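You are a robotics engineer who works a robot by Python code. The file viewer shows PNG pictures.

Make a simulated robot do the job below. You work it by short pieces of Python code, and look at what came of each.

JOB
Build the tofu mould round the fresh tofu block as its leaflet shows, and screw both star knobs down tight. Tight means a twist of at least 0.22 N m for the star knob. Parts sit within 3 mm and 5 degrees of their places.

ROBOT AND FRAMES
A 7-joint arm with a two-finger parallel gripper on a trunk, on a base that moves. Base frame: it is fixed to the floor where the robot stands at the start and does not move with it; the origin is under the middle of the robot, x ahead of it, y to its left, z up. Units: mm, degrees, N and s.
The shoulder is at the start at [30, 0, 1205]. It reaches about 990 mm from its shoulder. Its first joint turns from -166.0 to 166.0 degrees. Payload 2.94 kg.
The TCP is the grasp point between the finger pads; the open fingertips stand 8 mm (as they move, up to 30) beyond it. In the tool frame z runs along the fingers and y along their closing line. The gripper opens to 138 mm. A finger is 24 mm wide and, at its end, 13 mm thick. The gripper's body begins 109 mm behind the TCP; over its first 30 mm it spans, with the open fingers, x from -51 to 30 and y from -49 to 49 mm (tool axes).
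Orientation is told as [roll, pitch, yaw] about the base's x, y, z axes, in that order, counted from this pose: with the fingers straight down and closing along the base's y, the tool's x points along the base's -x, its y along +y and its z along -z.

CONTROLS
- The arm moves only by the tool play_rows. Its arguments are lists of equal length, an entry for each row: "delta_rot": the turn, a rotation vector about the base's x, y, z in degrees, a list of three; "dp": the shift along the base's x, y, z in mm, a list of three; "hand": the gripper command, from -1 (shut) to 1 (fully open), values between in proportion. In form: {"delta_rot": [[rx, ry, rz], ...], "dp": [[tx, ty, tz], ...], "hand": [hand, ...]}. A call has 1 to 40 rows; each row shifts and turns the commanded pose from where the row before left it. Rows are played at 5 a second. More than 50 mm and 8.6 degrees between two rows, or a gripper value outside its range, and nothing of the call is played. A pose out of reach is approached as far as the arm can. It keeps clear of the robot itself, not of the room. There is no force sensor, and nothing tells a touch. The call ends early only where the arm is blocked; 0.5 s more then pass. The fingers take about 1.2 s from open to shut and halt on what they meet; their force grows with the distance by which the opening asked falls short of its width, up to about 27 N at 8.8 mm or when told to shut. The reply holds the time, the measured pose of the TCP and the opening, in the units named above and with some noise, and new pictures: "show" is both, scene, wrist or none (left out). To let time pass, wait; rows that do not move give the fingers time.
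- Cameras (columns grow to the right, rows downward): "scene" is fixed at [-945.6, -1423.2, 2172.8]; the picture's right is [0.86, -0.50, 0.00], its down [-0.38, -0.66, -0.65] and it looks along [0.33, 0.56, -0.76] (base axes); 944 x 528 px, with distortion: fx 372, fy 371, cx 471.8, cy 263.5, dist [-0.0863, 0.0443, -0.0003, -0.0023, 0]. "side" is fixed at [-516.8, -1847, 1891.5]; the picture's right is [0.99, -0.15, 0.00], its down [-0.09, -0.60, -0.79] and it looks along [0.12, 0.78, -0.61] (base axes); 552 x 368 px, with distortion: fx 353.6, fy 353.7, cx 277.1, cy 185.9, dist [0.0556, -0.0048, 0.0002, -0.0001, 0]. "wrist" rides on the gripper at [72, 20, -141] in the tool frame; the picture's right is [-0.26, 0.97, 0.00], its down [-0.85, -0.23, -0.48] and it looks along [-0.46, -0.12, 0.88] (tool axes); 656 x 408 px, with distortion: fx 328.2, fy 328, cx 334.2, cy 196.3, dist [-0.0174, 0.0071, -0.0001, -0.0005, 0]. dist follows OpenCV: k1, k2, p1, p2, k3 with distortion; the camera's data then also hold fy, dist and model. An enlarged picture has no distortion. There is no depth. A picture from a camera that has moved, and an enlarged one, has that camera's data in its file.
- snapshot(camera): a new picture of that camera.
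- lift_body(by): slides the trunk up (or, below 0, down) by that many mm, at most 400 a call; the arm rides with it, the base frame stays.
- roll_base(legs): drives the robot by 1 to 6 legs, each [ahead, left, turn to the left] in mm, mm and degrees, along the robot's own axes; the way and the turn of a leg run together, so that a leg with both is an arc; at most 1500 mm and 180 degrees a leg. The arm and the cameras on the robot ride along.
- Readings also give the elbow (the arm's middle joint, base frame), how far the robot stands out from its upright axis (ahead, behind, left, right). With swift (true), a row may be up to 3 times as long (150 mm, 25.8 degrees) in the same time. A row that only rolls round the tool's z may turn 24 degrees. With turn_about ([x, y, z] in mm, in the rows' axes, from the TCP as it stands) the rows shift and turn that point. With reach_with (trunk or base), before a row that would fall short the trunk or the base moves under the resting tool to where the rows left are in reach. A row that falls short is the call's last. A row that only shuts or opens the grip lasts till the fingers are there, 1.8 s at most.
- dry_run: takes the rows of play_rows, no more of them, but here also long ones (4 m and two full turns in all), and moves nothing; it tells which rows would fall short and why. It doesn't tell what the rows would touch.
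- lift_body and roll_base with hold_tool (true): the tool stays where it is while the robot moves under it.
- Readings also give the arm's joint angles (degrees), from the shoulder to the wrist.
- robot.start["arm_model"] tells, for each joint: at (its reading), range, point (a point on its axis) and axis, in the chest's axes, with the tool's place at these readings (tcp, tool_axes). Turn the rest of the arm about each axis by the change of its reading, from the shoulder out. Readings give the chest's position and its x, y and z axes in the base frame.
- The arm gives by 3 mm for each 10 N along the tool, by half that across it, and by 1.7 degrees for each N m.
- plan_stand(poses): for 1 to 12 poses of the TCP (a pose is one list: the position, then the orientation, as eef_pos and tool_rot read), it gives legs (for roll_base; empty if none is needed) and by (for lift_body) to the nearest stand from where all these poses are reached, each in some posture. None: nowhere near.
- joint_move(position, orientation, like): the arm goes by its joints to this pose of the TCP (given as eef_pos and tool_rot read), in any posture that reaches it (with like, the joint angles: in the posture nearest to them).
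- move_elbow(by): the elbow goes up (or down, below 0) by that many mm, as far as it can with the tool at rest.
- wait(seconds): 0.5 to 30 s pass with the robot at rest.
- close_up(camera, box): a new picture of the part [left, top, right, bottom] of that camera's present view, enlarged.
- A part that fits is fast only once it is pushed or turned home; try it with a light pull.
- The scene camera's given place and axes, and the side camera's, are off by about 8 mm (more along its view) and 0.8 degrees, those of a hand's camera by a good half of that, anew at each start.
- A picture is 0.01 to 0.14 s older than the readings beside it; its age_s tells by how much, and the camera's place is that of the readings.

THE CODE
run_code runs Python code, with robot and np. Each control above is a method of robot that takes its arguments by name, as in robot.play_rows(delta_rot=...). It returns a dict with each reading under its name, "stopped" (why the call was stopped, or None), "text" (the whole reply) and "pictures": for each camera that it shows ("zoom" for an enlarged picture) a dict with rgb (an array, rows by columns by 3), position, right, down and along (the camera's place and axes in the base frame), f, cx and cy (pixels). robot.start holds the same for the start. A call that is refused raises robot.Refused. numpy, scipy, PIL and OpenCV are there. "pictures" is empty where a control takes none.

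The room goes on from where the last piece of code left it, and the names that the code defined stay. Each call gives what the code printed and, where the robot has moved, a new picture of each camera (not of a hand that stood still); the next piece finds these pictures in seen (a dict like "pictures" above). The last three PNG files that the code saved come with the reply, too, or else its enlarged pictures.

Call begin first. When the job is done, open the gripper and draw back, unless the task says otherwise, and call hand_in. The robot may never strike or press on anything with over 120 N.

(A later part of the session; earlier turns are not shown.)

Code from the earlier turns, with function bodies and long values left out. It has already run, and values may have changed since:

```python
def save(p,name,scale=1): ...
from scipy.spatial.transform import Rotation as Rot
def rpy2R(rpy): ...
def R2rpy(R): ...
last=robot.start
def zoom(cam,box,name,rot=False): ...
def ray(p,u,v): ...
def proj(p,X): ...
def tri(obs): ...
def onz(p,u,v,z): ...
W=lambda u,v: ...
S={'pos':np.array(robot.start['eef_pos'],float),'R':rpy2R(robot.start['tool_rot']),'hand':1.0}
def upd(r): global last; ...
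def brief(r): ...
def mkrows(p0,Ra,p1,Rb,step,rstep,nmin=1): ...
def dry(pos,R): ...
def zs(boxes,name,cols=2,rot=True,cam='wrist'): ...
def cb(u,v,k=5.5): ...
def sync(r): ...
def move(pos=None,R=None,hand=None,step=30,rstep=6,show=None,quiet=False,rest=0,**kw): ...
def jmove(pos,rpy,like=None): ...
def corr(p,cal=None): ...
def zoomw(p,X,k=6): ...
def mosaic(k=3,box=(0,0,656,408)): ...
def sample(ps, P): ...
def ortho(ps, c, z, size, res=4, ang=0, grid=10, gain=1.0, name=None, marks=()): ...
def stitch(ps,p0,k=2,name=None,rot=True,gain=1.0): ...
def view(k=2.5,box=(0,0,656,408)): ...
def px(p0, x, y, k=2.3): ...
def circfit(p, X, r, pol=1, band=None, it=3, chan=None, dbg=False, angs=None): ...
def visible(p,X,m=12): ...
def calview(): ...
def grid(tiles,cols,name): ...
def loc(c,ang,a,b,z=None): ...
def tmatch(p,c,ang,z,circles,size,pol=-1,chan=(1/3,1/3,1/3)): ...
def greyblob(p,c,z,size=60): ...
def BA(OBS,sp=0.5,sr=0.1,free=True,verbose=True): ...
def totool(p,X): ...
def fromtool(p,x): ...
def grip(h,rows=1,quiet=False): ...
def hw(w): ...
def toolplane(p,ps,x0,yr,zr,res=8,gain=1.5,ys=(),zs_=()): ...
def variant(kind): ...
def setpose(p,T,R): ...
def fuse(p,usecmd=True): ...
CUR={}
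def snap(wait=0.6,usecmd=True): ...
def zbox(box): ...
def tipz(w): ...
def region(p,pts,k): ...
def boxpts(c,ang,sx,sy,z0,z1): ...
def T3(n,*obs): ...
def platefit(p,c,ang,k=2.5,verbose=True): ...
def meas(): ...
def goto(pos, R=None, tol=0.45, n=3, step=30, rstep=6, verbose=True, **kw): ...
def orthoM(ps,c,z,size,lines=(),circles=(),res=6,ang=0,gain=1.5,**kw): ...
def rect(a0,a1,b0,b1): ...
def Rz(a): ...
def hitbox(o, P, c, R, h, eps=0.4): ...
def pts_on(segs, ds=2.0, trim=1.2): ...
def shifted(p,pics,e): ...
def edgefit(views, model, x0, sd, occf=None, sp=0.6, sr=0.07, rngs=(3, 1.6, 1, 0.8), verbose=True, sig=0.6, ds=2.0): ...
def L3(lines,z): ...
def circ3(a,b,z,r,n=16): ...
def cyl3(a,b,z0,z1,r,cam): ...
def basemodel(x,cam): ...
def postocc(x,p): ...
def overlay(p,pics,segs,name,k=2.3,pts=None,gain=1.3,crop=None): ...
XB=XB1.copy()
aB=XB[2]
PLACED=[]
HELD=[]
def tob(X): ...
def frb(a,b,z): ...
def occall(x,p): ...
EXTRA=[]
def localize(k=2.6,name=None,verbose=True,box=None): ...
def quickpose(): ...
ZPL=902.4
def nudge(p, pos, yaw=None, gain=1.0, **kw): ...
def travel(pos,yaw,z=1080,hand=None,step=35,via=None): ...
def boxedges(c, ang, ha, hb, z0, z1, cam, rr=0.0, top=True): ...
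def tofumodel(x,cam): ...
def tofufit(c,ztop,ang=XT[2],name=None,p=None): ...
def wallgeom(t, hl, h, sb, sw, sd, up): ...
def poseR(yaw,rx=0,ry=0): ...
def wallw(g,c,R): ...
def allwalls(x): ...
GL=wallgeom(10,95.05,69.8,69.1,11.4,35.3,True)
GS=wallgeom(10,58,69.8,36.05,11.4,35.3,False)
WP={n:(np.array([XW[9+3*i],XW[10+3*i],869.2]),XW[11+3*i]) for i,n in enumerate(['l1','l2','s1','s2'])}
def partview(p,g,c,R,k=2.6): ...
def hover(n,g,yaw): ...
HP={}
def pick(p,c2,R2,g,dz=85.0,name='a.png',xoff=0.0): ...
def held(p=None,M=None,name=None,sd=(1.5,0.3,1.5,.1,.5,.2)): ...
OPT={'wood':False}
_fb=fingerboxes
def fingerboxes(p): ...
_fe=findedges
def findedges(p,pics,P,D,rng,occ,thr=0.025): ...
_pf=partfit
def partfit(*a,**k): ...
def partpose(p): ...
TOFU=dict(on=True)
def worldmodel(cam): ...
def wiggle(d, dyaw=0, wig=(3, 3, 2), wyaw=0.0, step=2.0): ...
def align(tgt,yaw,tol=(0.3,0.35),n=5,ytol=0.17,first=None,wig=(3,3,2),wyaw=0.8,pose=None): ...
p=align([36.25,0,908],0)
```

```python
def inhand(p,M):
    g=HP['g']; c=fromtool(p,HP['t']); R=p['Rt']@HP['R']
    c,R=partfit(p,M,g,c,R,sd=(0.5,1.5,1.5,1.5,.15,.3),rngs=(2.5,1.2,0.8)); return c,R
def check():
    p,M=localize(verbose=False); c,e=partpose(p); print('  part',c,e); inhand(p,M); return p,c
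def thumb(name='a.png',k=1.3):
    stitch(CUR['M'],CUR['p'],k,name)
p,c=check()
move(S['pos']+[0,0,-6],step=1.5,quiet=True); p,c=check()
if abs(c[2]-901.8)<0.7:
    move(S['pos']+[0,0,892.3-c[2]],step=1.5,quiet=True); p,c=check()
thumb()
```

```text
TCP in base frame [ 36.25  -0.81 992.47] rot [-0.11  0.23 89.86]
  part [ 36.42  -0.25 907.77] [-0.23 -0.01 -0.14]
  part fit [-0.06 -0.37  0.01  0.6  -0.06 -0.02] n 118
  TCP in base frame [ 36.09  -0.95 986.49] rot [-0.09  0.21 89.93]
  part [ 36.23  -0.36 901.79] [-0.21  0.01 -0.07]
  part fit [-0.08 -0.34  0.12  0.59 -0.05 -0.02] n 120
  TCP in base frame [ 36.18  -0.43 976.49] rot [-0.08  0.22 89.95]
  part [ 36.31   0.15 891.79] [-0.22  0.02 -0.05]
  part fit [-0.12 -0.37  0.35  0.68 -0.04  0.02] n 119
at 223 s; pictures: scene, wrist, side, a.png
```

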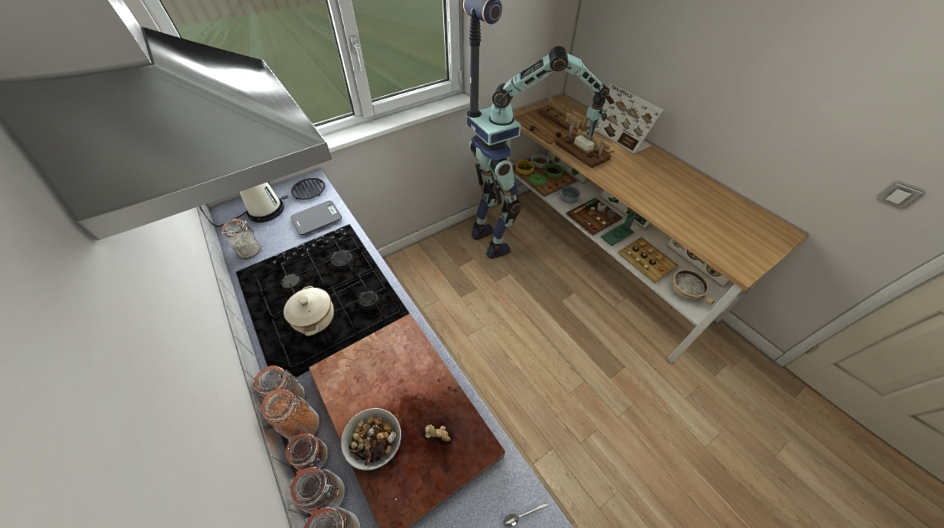

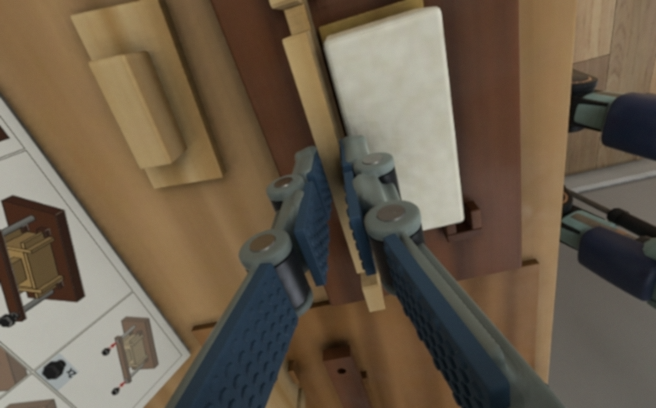

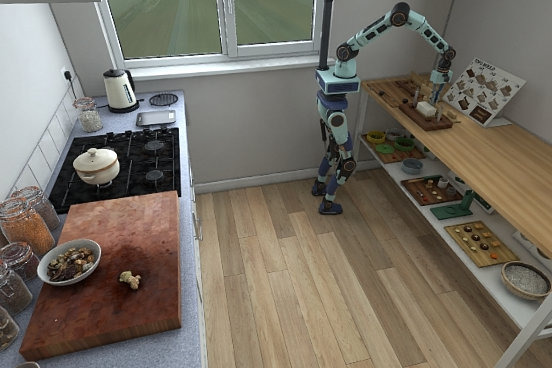

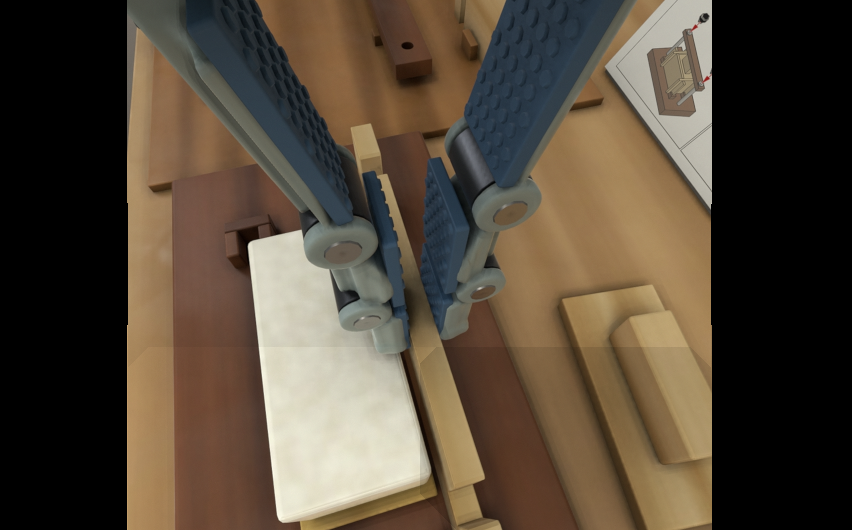

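```python
WALLS={}
def release(name,w=22,up=45):
    p=CUR['p']; g=HP['g']; c=fromtool(p,HP['t']); R=p['Rt']@HP['R']
    grip(hw(w),3,quiet=True); HELD[:]=[]; move(S['pos']+[0,0,up],step=8,quiet=True)
    n0=len(PLACED); PLACED.extend([b[:3] for b in wallw(g,c,R)[1]])
    p,M=localize(verbose=False); del PLACED[n0:]
    yaw=Rot.from_matrix(R).as_euler('xyz',degrees=True)[2]
    c,R=partfit(p,M,g,[c[0],c[1],892.4],Rz(yaw),sd=(1,1,1,.1,.3,.3),occ=list(PLACED)); print(name,tob(c),Rot.from_matrix(Rz(aB).T@R).as_euler('xyz',degrees=True))
    WALLS[name]=(g,c,R); PLACED.extend(wallw(g,c,R)[1]); return p
p=release('l1')
p,c2,R2=hover('l2',GL,94.05)
```

```text
TCP in base frame [  36.1    -0.88 1021.67] rot [-0.06  0.22 89.88]
  part fit [ 0.05  0.03 -0.27  0.02  0.04 -0.13] n 170
l1 [ 36.31   0.2  892.13] [ 0.02  0.04 -0.17]
t 231.3 pos [884.7 480.2 983.5] rot [-0.1  0.2 93.7] w 30.1 | cmd [886.61 480.68 985.  ] [ 0.    0.   94.05] stopped None
  part fit [-1.43  0.67 -1.73 -0.   -0.01 -0.01] n 174
[ -0.66   0.18 116.52] [-0.1   0.17 93.71] [-5.2, 59.4, 25.4, 57.5, -23.8, 67.5, -65.4]
at 232 s; pictures: scene, wrist, side, a.png
```

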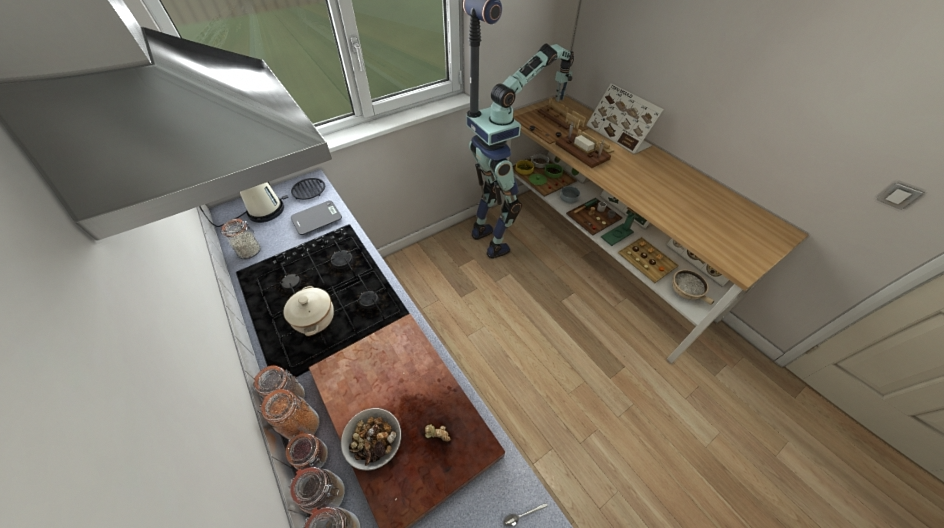

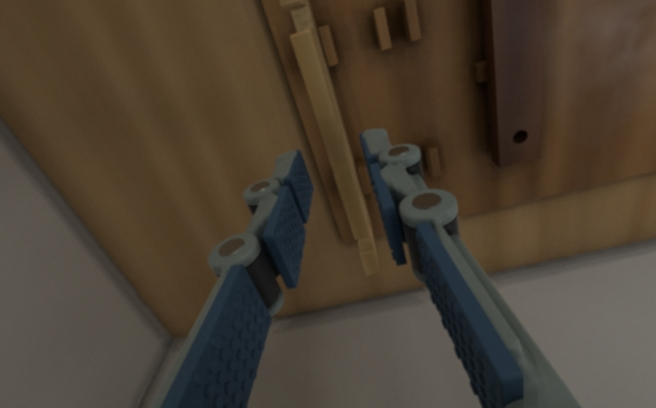

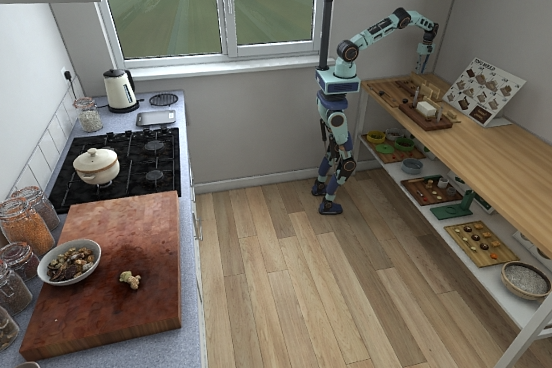

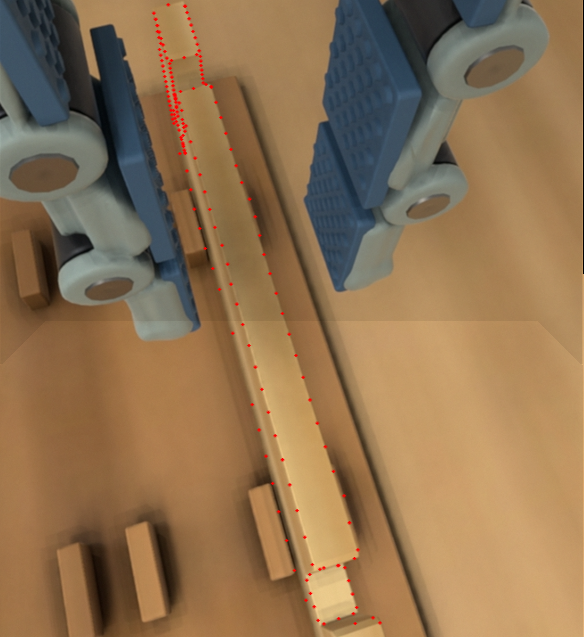

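```python
p=pick(p,c2,R2,GL)
print(Rot.from_matrix(rpy2R([0,0,90])@HP['R']).as_euler('xyz',degrees=True))
move([S['pos'][0],S['pos'][1],1045],step=15,quiet=True); move([790,440,1112],step=25,quiet=True)
travel(frb(-36.25,0,1045),aB+90,z=1112)
p=held(name='a.png')
```

```text
part fit [-0.12 -1.01  1.17  0.   -0.02  0.  ] n 175
before grip [ 0.85  0.52 25.13]
t 235.6 pos [885.6 479.9 953.5] rot [-0.2  0.2 93.7] w 10.1 | cmd [885.16 481.24 952.47] [ 0.    0.   94.05] stopped None
  part fit [ 0.48 -0.02  0.05 -0.02  0.07 -0.28] n 101
gripped [ 0.68  0.26 84.98]
  part fit [ 0.01 -0.    0.14 -0.06  0.16 -0.15] n 100
held [ 0.76  0.44 84.83] rpy in world [-0.03  0.18  3.63] w 10.1
[ 0.11  0.3  -0.09]
t 246.2 pos [ 665.9   -1.  1044.9] rot [ 0.   0.1 94.8] w 10.1 | cmd [ 664.07   -2.53 1045.  ] [ 0.    0.   94.81] stopped None
  part fit [ 0.01 -0.12  0.29 -0.02  0.05 -0.02] n 80
held [ 0.9   0.49 84.55] rpy in world [-0.03  0.36  4.64] w 10.1
at 247 s; pictures: scene, wrist, side, a.png
```

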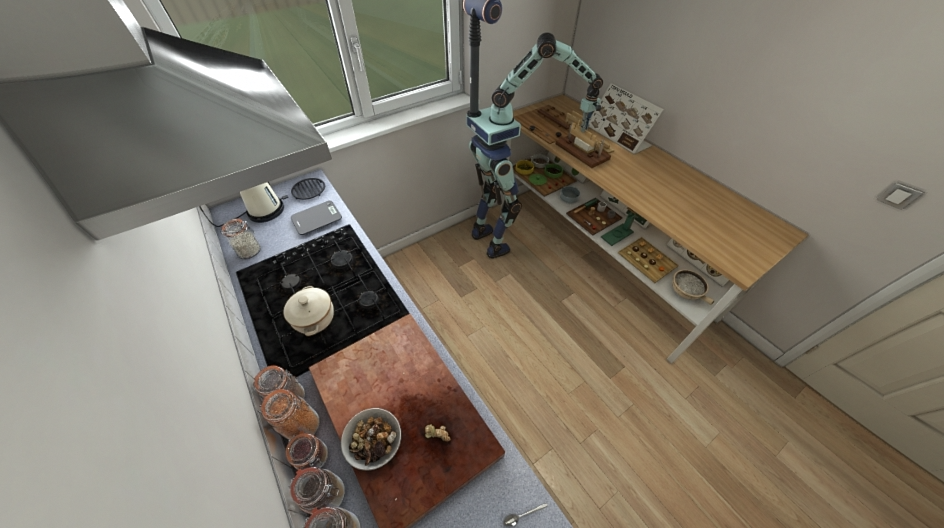

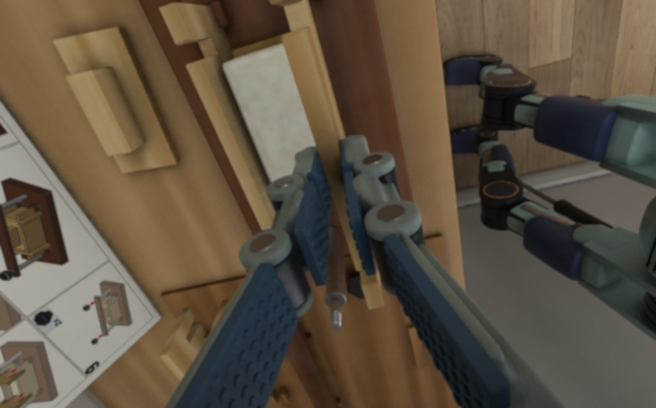

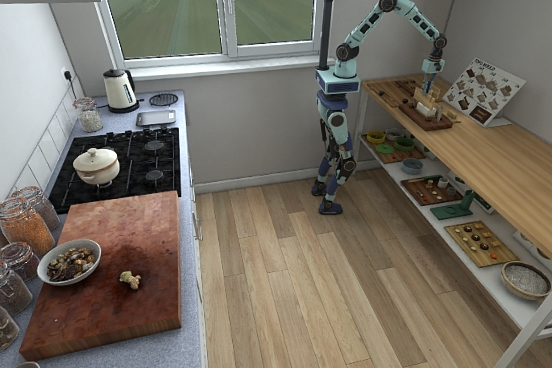

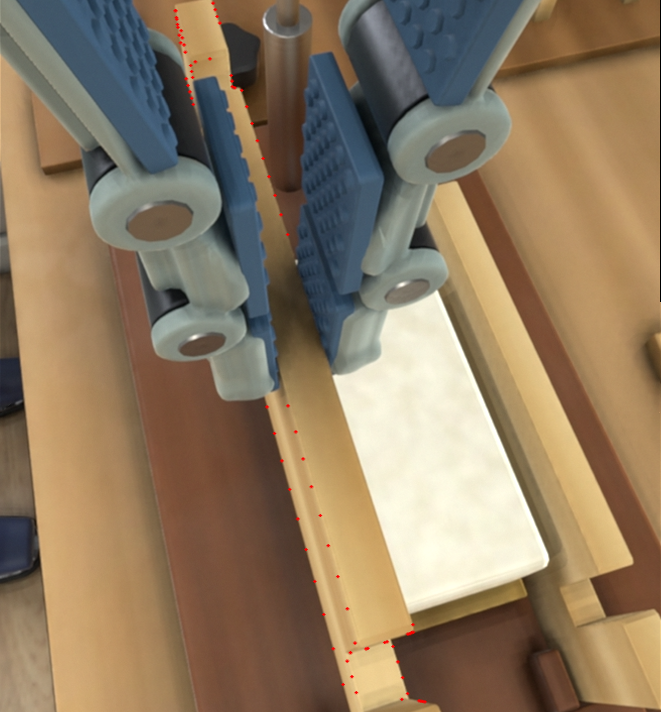

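```python
HP['t']=np.array([0.85,0.35,84.8])
g,c,R=WALLS['l1']; EXTRA.append(wallw(g,c,R)[0])
p,M=localize(verbose=False); c,e=partpose(p); print(c,e)
nudge(p,p['tcp']+Rz(aB)@(np.array([-37,0,950])-c),step=5)
p,M=localize(verbose=False); c,e=partpose(p); print(c,e)
assert abs(c[0]+37)<1.8
nudge(p,p['tcp']+[0,0,908-c[2]],step=6)
p=align([-36.25,0,908],0,wig=(-3,3,2),n=6)
thumb()
```

```text
TCP in base frame [ -35.35    1.66 1045.03] rot [ 0.01  0.15 89.91]
[-35.73   0.59 960.23] [-0.06  0.36 -0.2 ]
  TCP in base frame [ -36.      0.59 1034.49] rot [-0.01  0.17 89.88]
[-36.34  -0.51 949.7 ] [-0.08  0.34 -0.23]
  TCP in base frame [-36.92   0.88 992.91] rot [-0.02  0.16 89.95]
  part [-37.24  -0.21 908.11] [-0.07  0.33 -0.17] err [ 0.99  0.21 -0.11] 0.17
  TCP in base frame [-34.79   0.73 992.84] rot [-0.04  0.19 90.26]
  part [-35.08  -0.41 908.04] [-0.11  0.31  0.15] err [-1.17  0.41 -0.04] -0.15
  TCP in base frame [-36.8    0.8  992.62] rot [ 0.04  0.12 89.77]
  part [-37.22  -0.23 907.82] [-0.03  0.39 -0.35] err [0.97 0.23 0.18] 0.35
  TCP in base frame [-35.62   0.93 993.14] rot [ 0.09  0.15 90.24]
  part [-36.1   -0.14 908.34] [-0.06  0.44  0.13] err [-0.15  0.14 -0.34] -0.13
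at 259 s; pictures: scene, wrist, side, a.png
```

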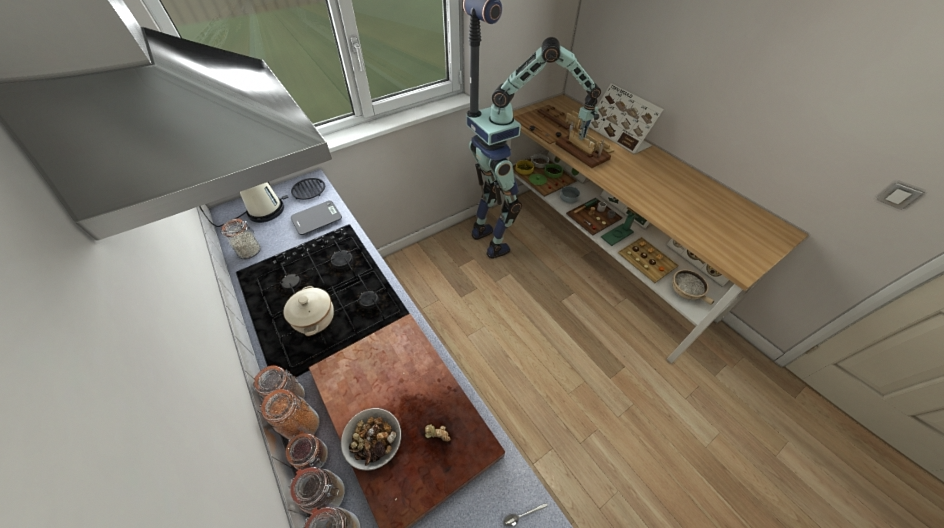

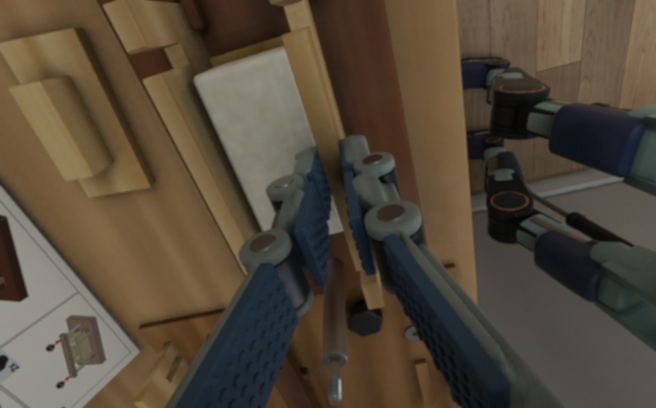

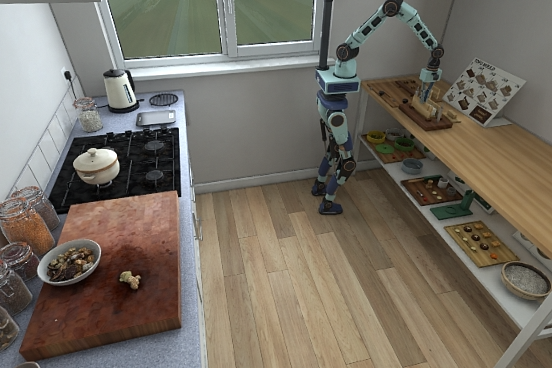

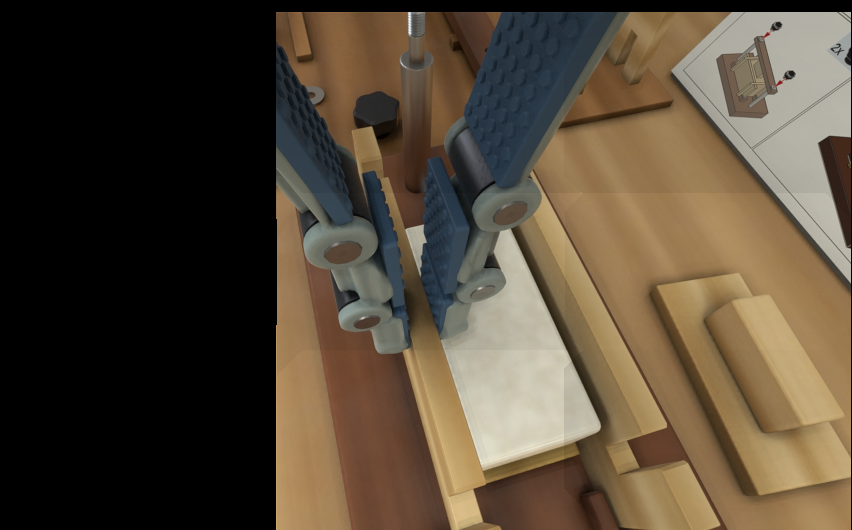

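```python
def align(tgt,yaw,tol=(0.3,0.35),n=8,ytol=0.17,first=None,wig=(3,3,2),wyaw=0.8,pose=None):
    pose=pose or partpose
    for i in range(n+1):
        p=first if (first is not None and i==0) else localize(verbose=False)[0]
        c,e=pose(p); d=np.array(tgt,float)-c; dy=0 if yaw is None else (yaw-e[2]+180)%360-180; print('  part',c,e,'err',d,round(dy,2))
        if (np.abs(d[:2])<tol).all() and abs(dy)<ytol and abs(d[2])<1.2 or i==n: break
        sh=lambda v,s: v-np.clip(v,-s,s)*0.5
        wiggle([sh(d[0],1.2),sh(d[1],1.2),d[2]],sh(dy,0.4),wig,wyaw)
    return p
p,c0=check()
move(S['pos']+[0,0,-6],step=1.5,quiet=True); p,c=check()
assert abs(c[2]-(c0[2]-6))<0.7
move(S['pos']+[0,0,892.4-c[2]],step=1.5,quiet=True); p,c=check()
assert c[2]<893.2
p=release('l2')
p,c2,R2=hover('s1',GS,94.05)
```

```text
TCP in base frame [-35.59   0.9  993.16] rot [ 0.09  0.15 90.24]
  part [-36.08  -0.17 908.37] [-0.06  0.44  0.12]
  part fit [-0.1  -0.02 -0.16  0.33 -0.01  0.03] n 97
  TCP in base frame [-35.5    0.9  986.58] rot [ 0.08  0.14 90.27]
  part [-35.97  -0.16 901.79] [-0.05  0.43  0.16]
  part fit [-0.12 -0.06  0.06  0.53 -0.04  0.04] n 100
  TCP in base frame [-35.58   1.37 977.5 ] rot [ 0.07  0.27 90.23]
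  part [-36.03   0.11 892.71] [-0.19  0.42  0.12]
  part fit [-0.13 -0.02  0.02  0.42 -0.04  0.05] n 98
  TCP in base frame [ -35.75    1.32 1021.94] rot [ 0.09  0.22 90.24]
  part fit [ 0.02 -0.03 -0.44  0.01  0.04  0.02] n 162
l2 [-36.06   0.09 891.96] [0.01 0.04 0.14]
t 271.2 pos [844.4 275.8 985.9] rot [ 0.1 -0.1 93.9] w 29.8 | cmd [845.85 276.9  985.  ] [ 0.    0.   94.05] stopped None
  part fit [-0.53  0.5  -0.9   0.   -0.05  0.03] n 173
[ -0.93  -0.4  117.57] [-0.13 -0.12 94.03] [15.4, 47.3, 22.2, 80.4, -19.4, 56.0, -82.8]
at 272 s; pictures: scene, wrist, side, a.png
```

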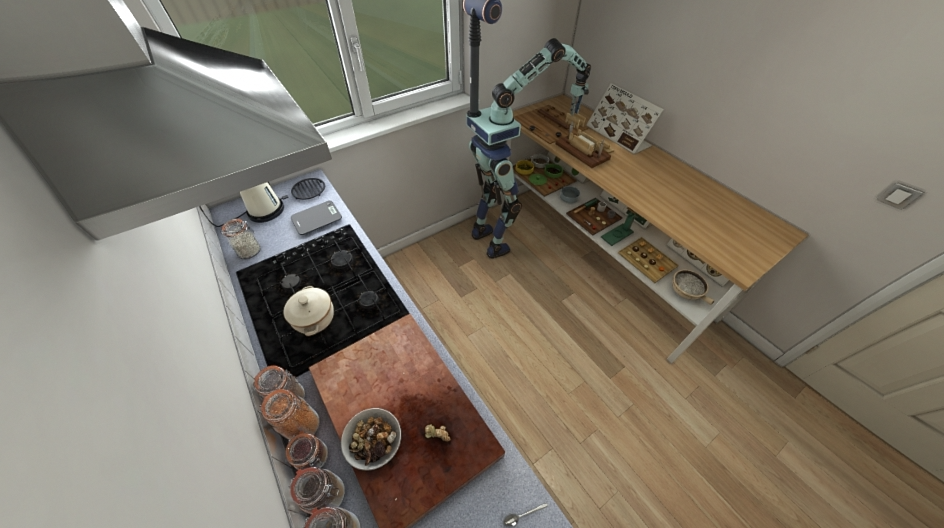

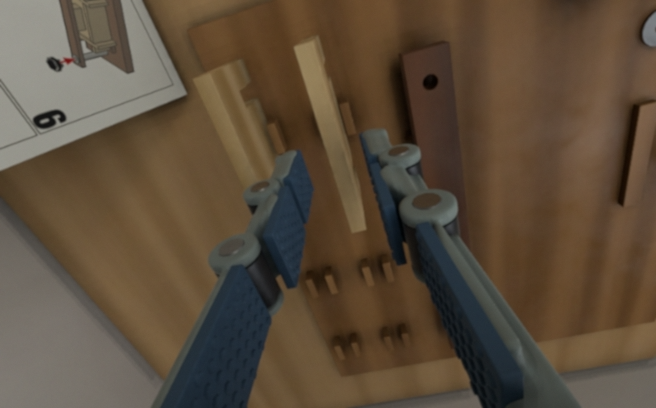

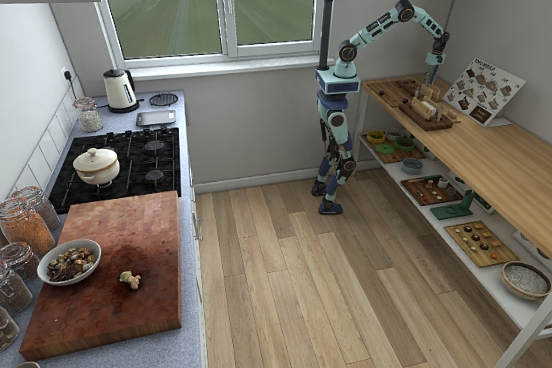

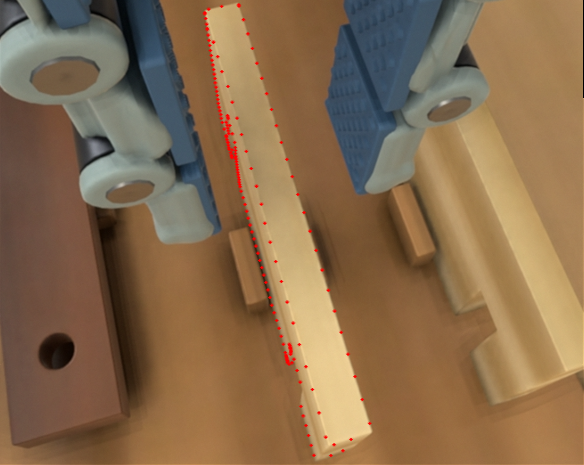

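```python
g,c,R=WALLS['l2']; EXTRA.append(wallw(g,c,R)[0])
p=pick(p,c2,R2,GS)
print(Rot.from_matrix(rpy2R([0,0,90])@HP['R']).as_euler('xyz',degrees=True))
move([S['pos'][0],S['pos'][1],1045],step=15,quiet=True); move([800,270,1115],step=25,quiet=True)
travel(frb(0,69.2,1060),aB,z=1115)
p=held(name='a.png'); print(Rot.from_matrix(rpy2R([0,0,90])@HP['R']).as_euler('xyz',degrees=True))
p,M=localize(verbose=True); c,e=partpose(p); print(c,e)
```

```text
part fit [ 0.11  0.4  -0.69  0.01 -0.05  0.03] n 175
before grip [ 0.63  0.12 25.75]
t 275.7 pos [845.1 277.9 953.6] rot [-0.2 -0.1 94. ] w 10.1 | cmd [845.34 277.38 953.3 ] [ 0.    0.   94.05] stopped None
  part fit [ 0.09 -0.18  0.53  0.1   0.07 -0.01] n 76
gripped [ 0.76  0.32 85.17]
  part fit [-0.06 -0.05  0.38  0.05  0.17 -0.01] n 76
held [ 0.75  0.6  84.79] rpy in world [0.19 0.17 4.08] w 10.1
[0.06 0.32 0.08]
t 285.6 pos [ 694.6   67.5 1060.6] rot [-0.2 -0.1  4.8] w 10.1 | cmd [ 694.39   69.47 1060.  ] [0.   0.   4.81] stopped None
  part fit [ 0.11 -0.1   0.03 -0.03  0.06 -0.03] n 70
held [ 0.89  0.56 84.76] rpy in world [  0.07   0.26 -85.14] w 10.1
[0.03 0.37 0.05]
  fit n 729 med 0.15 x [] sd []
  view corr [[ 0.1   0.03  0.06  0.96  0.75 -0.71]] sd [0.05 0.05 0.03 0.11 0.16 0.18]
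  TCP in base frame [   0.89   68.88 1060.22] rot [-0.01 -0.02  0.06]
[  0.03  69.42 975.46] [  0.05   0.37 -89.89]
at 287 s; pictures: scene, wrist, side, a.png
```

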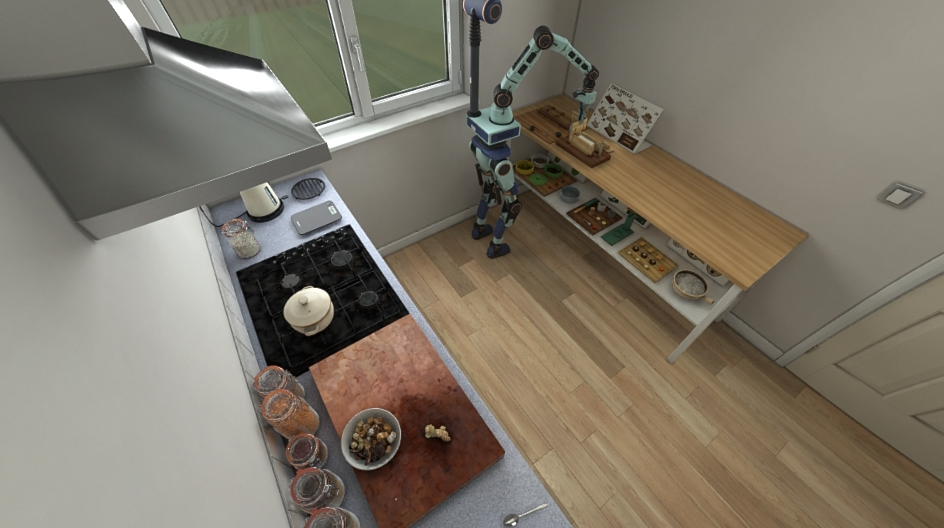

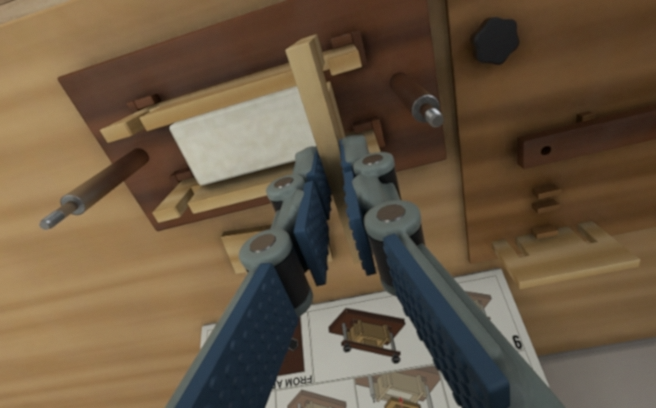

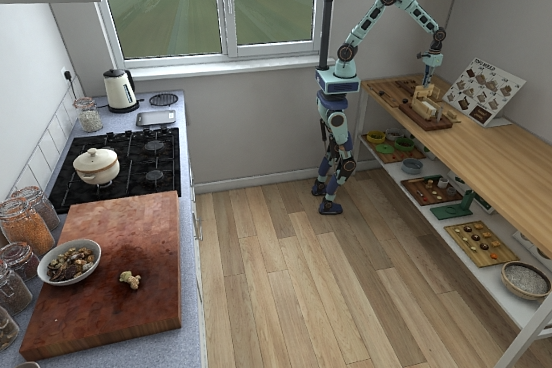

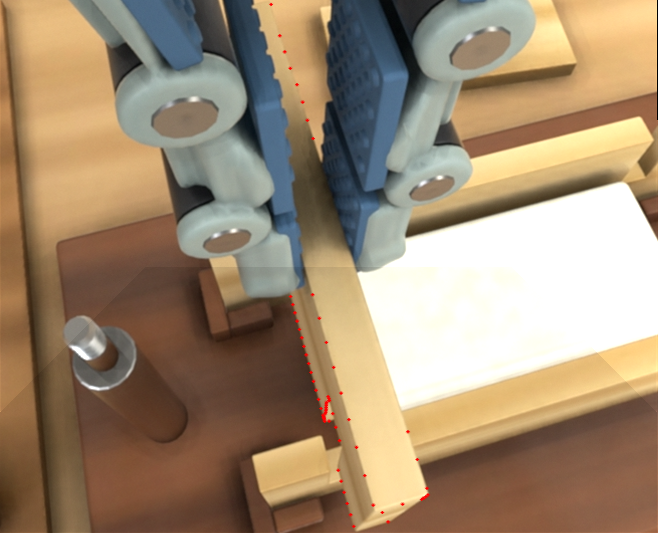

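```python
HP['t']=np.array([0.8,0.5,84.9])
nudge(p,p['tcp']+[0,0,966-c[2]],step=5)
p=align([0.15,69.4,966],-90)
move(S['pos']+[0,0,-18],step=3,quiet=True); p,c=check()
move(S['pos']+[0,0,929.5-c[2]],step=3,quiet=True); p,c=check()
thumb()
```

```text
TCP in base frame [   1.05   69.02 1049.99] rot [-0.06 -0.03  0.03]
  part [  0.29  69.43 965.09] [  0.06   0.31 -89.92] err [-0.14 -0.03  0.91] -0.08
  TCP in base frame [   1.3    69.9  1033.11] rot [-0.06 -0.03  0.04]
  part [  0.55  70.31 948.21] [  0.06   0.31 -89.91]
  part fit [ 0.01 -0.04 -0.25 -0.11 -0.01 -0.02] n 72
  TCP in base frame [   1.17   70.08 1013.71] rot [-0.07 -0.02  0.04]
  part [  0.4   70.48 928.8 ] [  0.05   0.31 -89.91]
  part fit [-0.01  0.   -0.11 -0.17 -0.02 -0.01] n 71
at 293 s; pictures: scene, wrist, side, a.png
```

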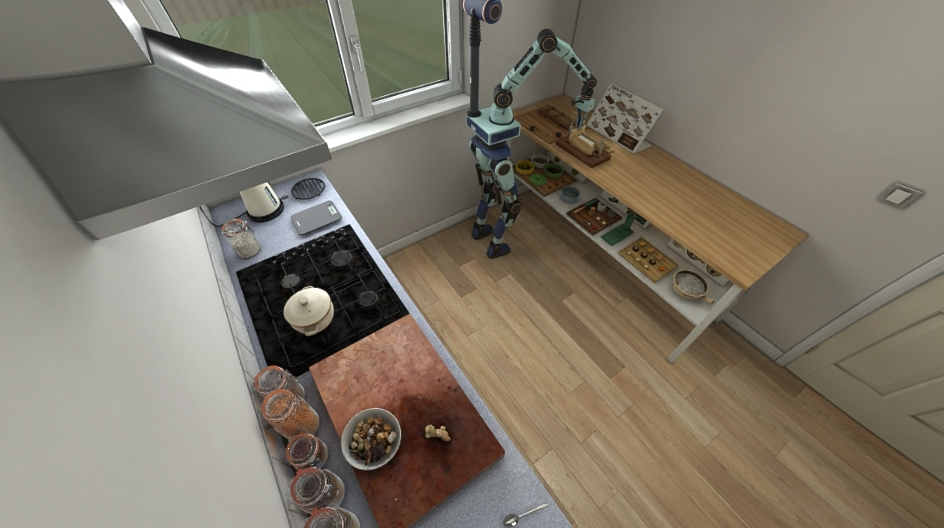

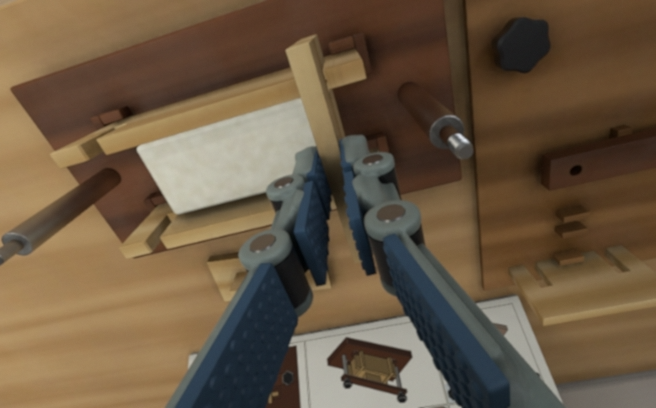

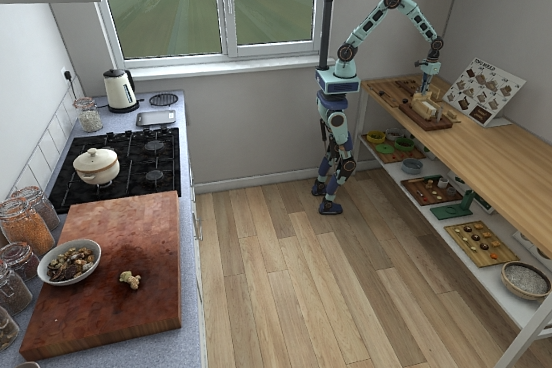

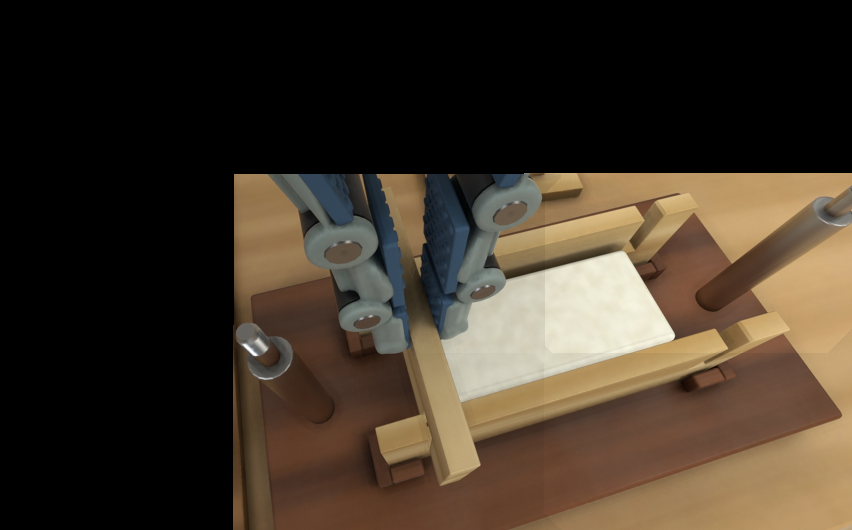

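```python
p=align([0.15,69.4,929.3],-90,tol=(0.3,0.3),ytol=0.3,first=p,wig=(0,1.5,1.5),wyaw=0)
thumb(k=0.8)
```

```text
part [  0.4   70.48 928.8 ] [  0.05   0.31 -89.91] err [-0.25 -1.08  0.5 ] -0.09
  TCP in base frame [   0.52   69.16 1013.77] rot [-0.02 -0.03 -0.46]
  part [ -0.23  69.64 928.87] [  0.06   0.35 -90.4 ] err [ 0.38 -0.24  0.43] 0.4
  TCP in base frame [   1.18   69.21 1014.45] rot [-0.04 -0.    0.05]
  part [  0.38  69.65 929.55] [  0.03   0.34 -89.9 ] err [-0.23 -0.25 -0.25] -0.1
at 297 s; pictures: scene, wrist, side, a.png
```

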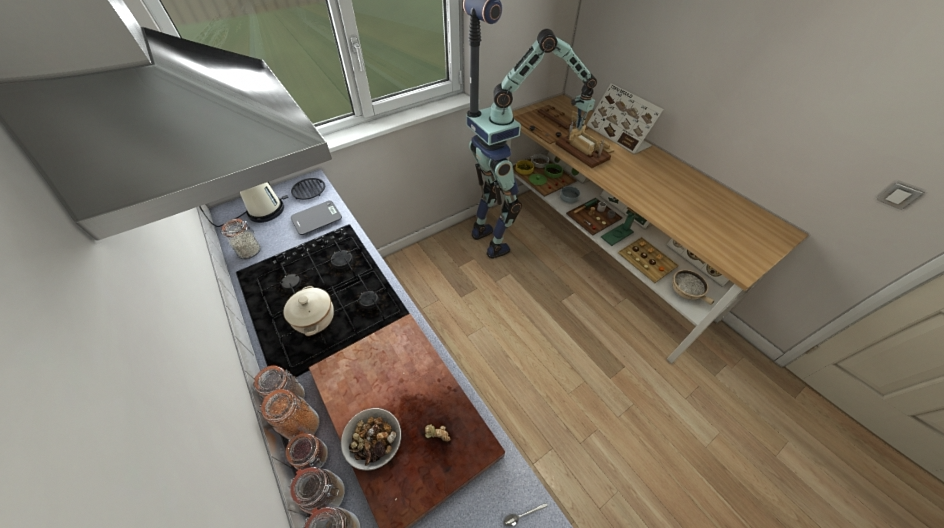

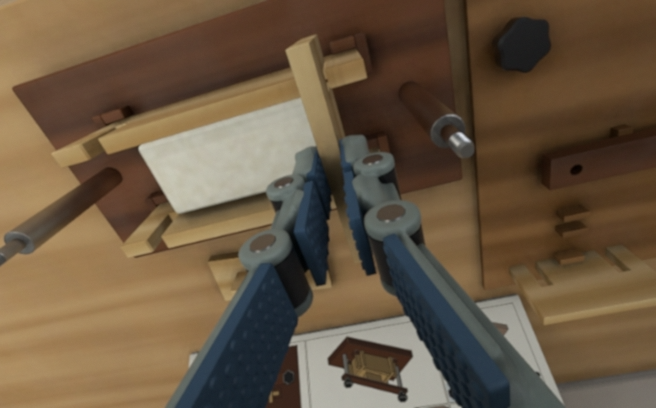

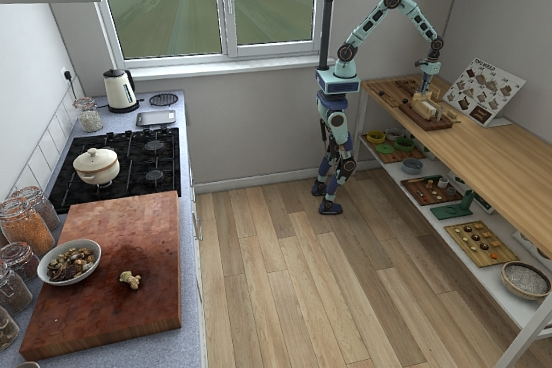

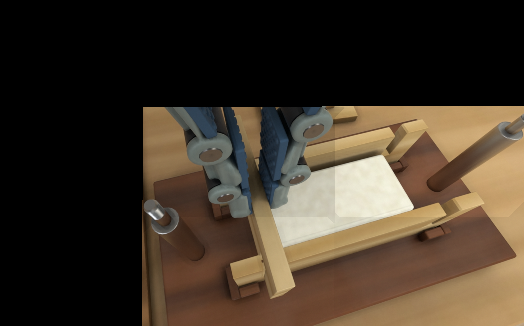

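```python
def lower(zs,step=1.5,tol=0.9):
    p=CUR['p']; c,e=partpose(p)
    for z in zs:
        move(S['pos']+[0,0,z-c[2]],step=step,quiet=True)
        p,M=localize(verbose=False); c,e=partpose(p); print('  part',c,e)
        c2,R2=inhand(p,M); sl=totool(p,c2)[2]-HP['t'][2]
        if c[2]-z>tol or sl<-1.2: print('HELD UP',c[2]-z,sl); return False
    return True
ok=lower([923,912,900,892.4])
if ok: p=release('s1')
thumb()
```

```text
TCP in base frame [   1.24   69.12 1007.89] rot [-0.01 -0.    0.06]
  part [  0.45  69.6  922.99] [  0.03   0.36 -89.89]
  part fit [ 0.02 -0.   -0.21 -0.16 -0.05 -0.  ] n 72
  TCP in base frame [  1.31  68.87 997.24] rot [ 0.01 -0.02  0.11]
  part [  0.54  69.39 912.34] [  0.05   0.39 -89.83]
  part fit [ 0.02  0.01 -0.3  -0.11 -0.04 -0.02] n 73
  TCP in base frame [  1.36  68.9  984.4 ] rot [-0.04 -0.02  0.1 ]
  part [  0.59  69.34 899.5 ] [  0.05   0.34 -89.85]
  part fit [ 0.04  0.06 -0.74 -0.08 -0.09 -0.02] n 79
  TCP in base frame [  1.32  68.84 977.8 ] rot [-0.01 -0.06  0.11]
  part [  0.6   69.32 892.9 ] [  0.09   0.36 -89.83]
  part fit [ 0.07  0.   -0.63 -0.11 -0.15  0.  ] n 65
  TCP in base frame [   0.52   68.98 1022.32] rot [ 0.04 -0.04  0.16]
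  part fit [ 0.41 -0.19  0.18  0.02  0.11 -0.06] n 113
s1 [  0.45  69.04 892.58] [  0.02   0.11 -89.89]
at 309 s; pictures: scene, wrist, side, a.png
```

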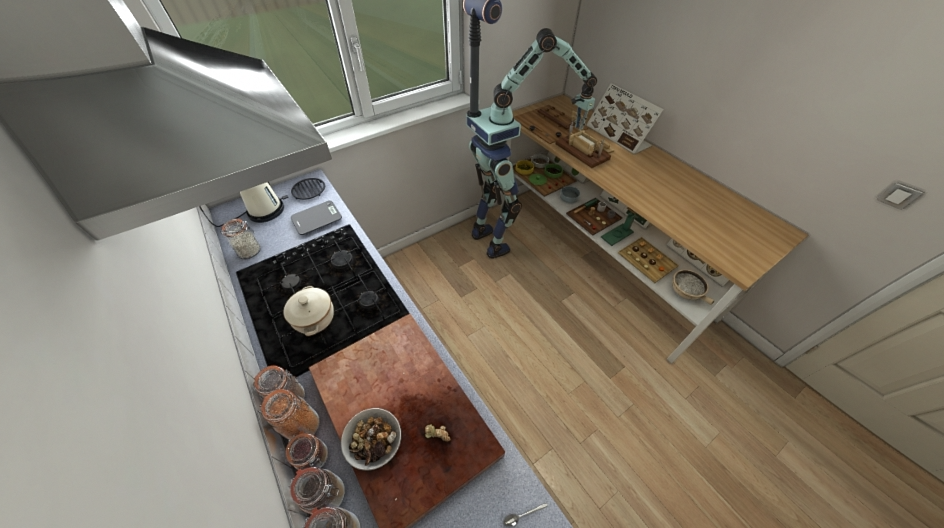

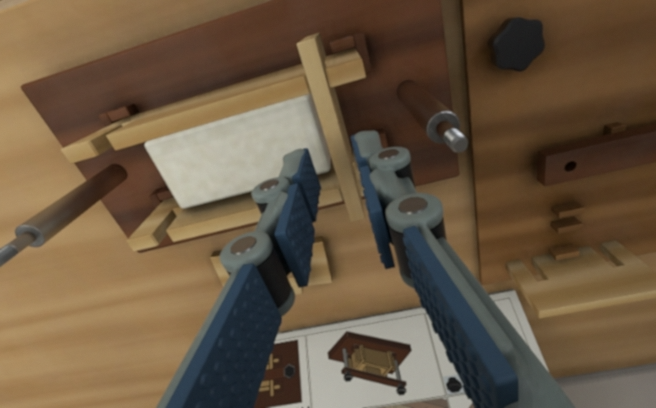

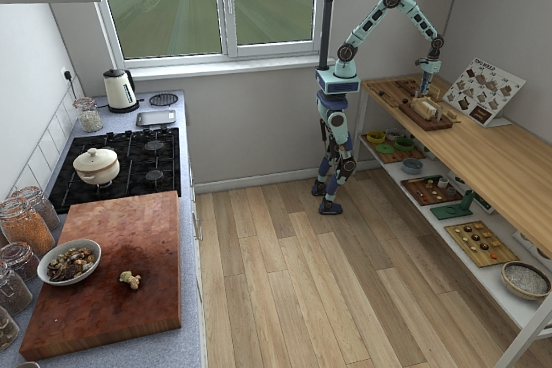

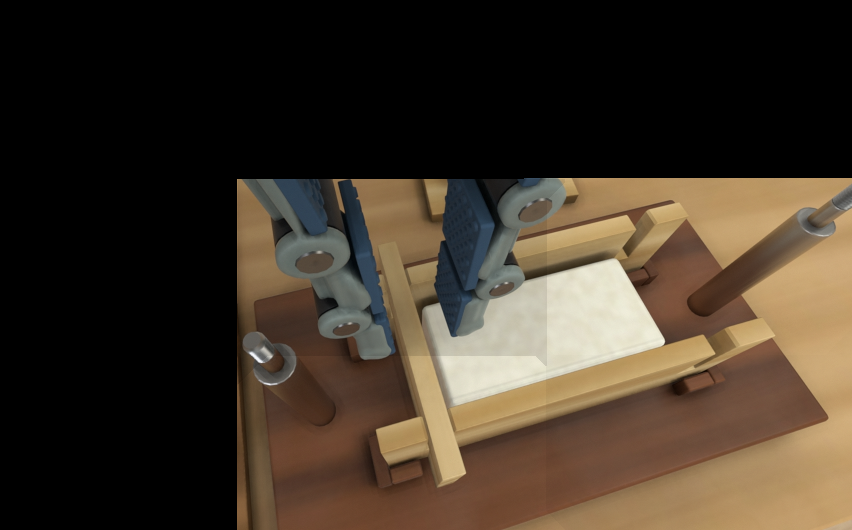

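```python
g,c,R=WALLS['s1']; EXTRA.append(wallw(g,c,R)[0])
def hover(n,g,yaw):
    c,a=WP[n]; travel([c[0],c[1],985],yaw,z=1070,hand=hw(30)); p=meas(); M=partview(p,g,c,Rz(a))
    c2,R2=partfit(p,M,g,c,Rz(a),sd=(2,2,1.5,.05,.05,.3)); print(totool(p,c2),R2rpy(p['Rt']),last['joint angles']); return p,c2,R2
p,c2,R2=hover('s2',GS,94.05)
p=pick(p,c2,R2,GS,name=None)
move([S['pos'][0],S['pos'][1],1030],step=15,quiet=True); move([800,270,1115],step=25,quiet=True)
travel(frb(0,-69,1060),aB,z=1115)
p=held(name='a.png'); print(Rot.from_matrix(rpy2R([0,0,90])@HP['R']).as_euler('xyz',degrees=True))
p,M=localize(verbose=True); c,e=partpose(p); print(c,e)
for n in('l1','l2'):
    g,cc,R=WALLS[n]; c3,R3=partfit(p,M,g,cc,R,sd=(.7,.7,.1,.02,.3,.3),occ=occall(None,p)); print(n,tob(c3),Rot.from_matrix(Rz(aB).T@R3).as_euler('xyz',degrees=True),tob(c3+R3@[0,-69.1,35]))
```

```text
t 314.4 pos [901.3 280.5 983.5] rot [ 0.   0.3 93.9] w 29.9 | cmd [900.82 280.8  985.  ] [ 0.    0.   94.05] stopped None
  part fit [-0.59  0.35 -1.4   0.   -0.04  0.14] n 166
[ -0.11   0.21 116.75] [-0.07  0.29 93.92] [12.3, 56.3, 22.9, 63.0, -21.4, 64.4, -83.4]
  part fit [ 0.4  -0.55 -0.19  0.   -0.02 -0.  ] n 170
before grip [-0.03 -0.21 26.02]
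t 318.9 pos [900.1 280.1 953.4] rot [-0.1  0.3 93.9] w 10.2 | cmd [900.25 281.12 952.8 ] [ 0.    0.   94.05] stopped None
  part fit [-0.09  0.02 -0.38  0.06 -0.06 -0.22] n 74
gripped [-0.39 -0.1  86.3 ]
  part fit [-0.14 -0.03  0.67  0.17  0.01 -0.06] n 74
held [-0.56  0.05 85.63] rpy in world [ 0.14 -0.09  3.84] w 10.2
t 328.6 pos [ 706.6  -69.3 1060.5] rot [-0.3  0.3  4.6] w 10.2 | cmd [ 705.98  -68.25 1060.  ] [0.   0.   4.81] stopped None
  part fit [ 0.06 -0.09  0.96  0.01  0.05 -0.1 ] n 73
held [-0.47  0.05 84.68] rpy in world [  0.56   0.14 -85.47] w 10.2
[ 0.55  0.03 -0.02]
  fit n 545 med 0.11 x [] sd []
  view corr [[-0.03 -0.02  0.01 -0.23 -0.32 -0.42]] sd [0.05 0.06 0.03 0.13 0.14 0.15]
  TCP in base frame [   0.56  -70.32 1060.53] rot [ 0.08 -0.02 -0.24]
[  1.07 -70.15 975.85] [  0.57   0.11 -90.26]
  part fit [ 0.02 -0.02  0.01  0.   -0.08  0.13] n 93
l1 [ 36.43   0.18 892.14] [ 0.02 -0.04 -0.04] [ 36.35 -68.93 927.11]
  part fit [ 0.14 -0.04  0.    0.   -0.12 -0.12] n 67
l2 [-35.78   0.05 891.96] [ 0.01 -0.08  0.02] [-35.8  -69.05 926.96]
at 330 s; pictures: scene, wrist, side, a.png
```

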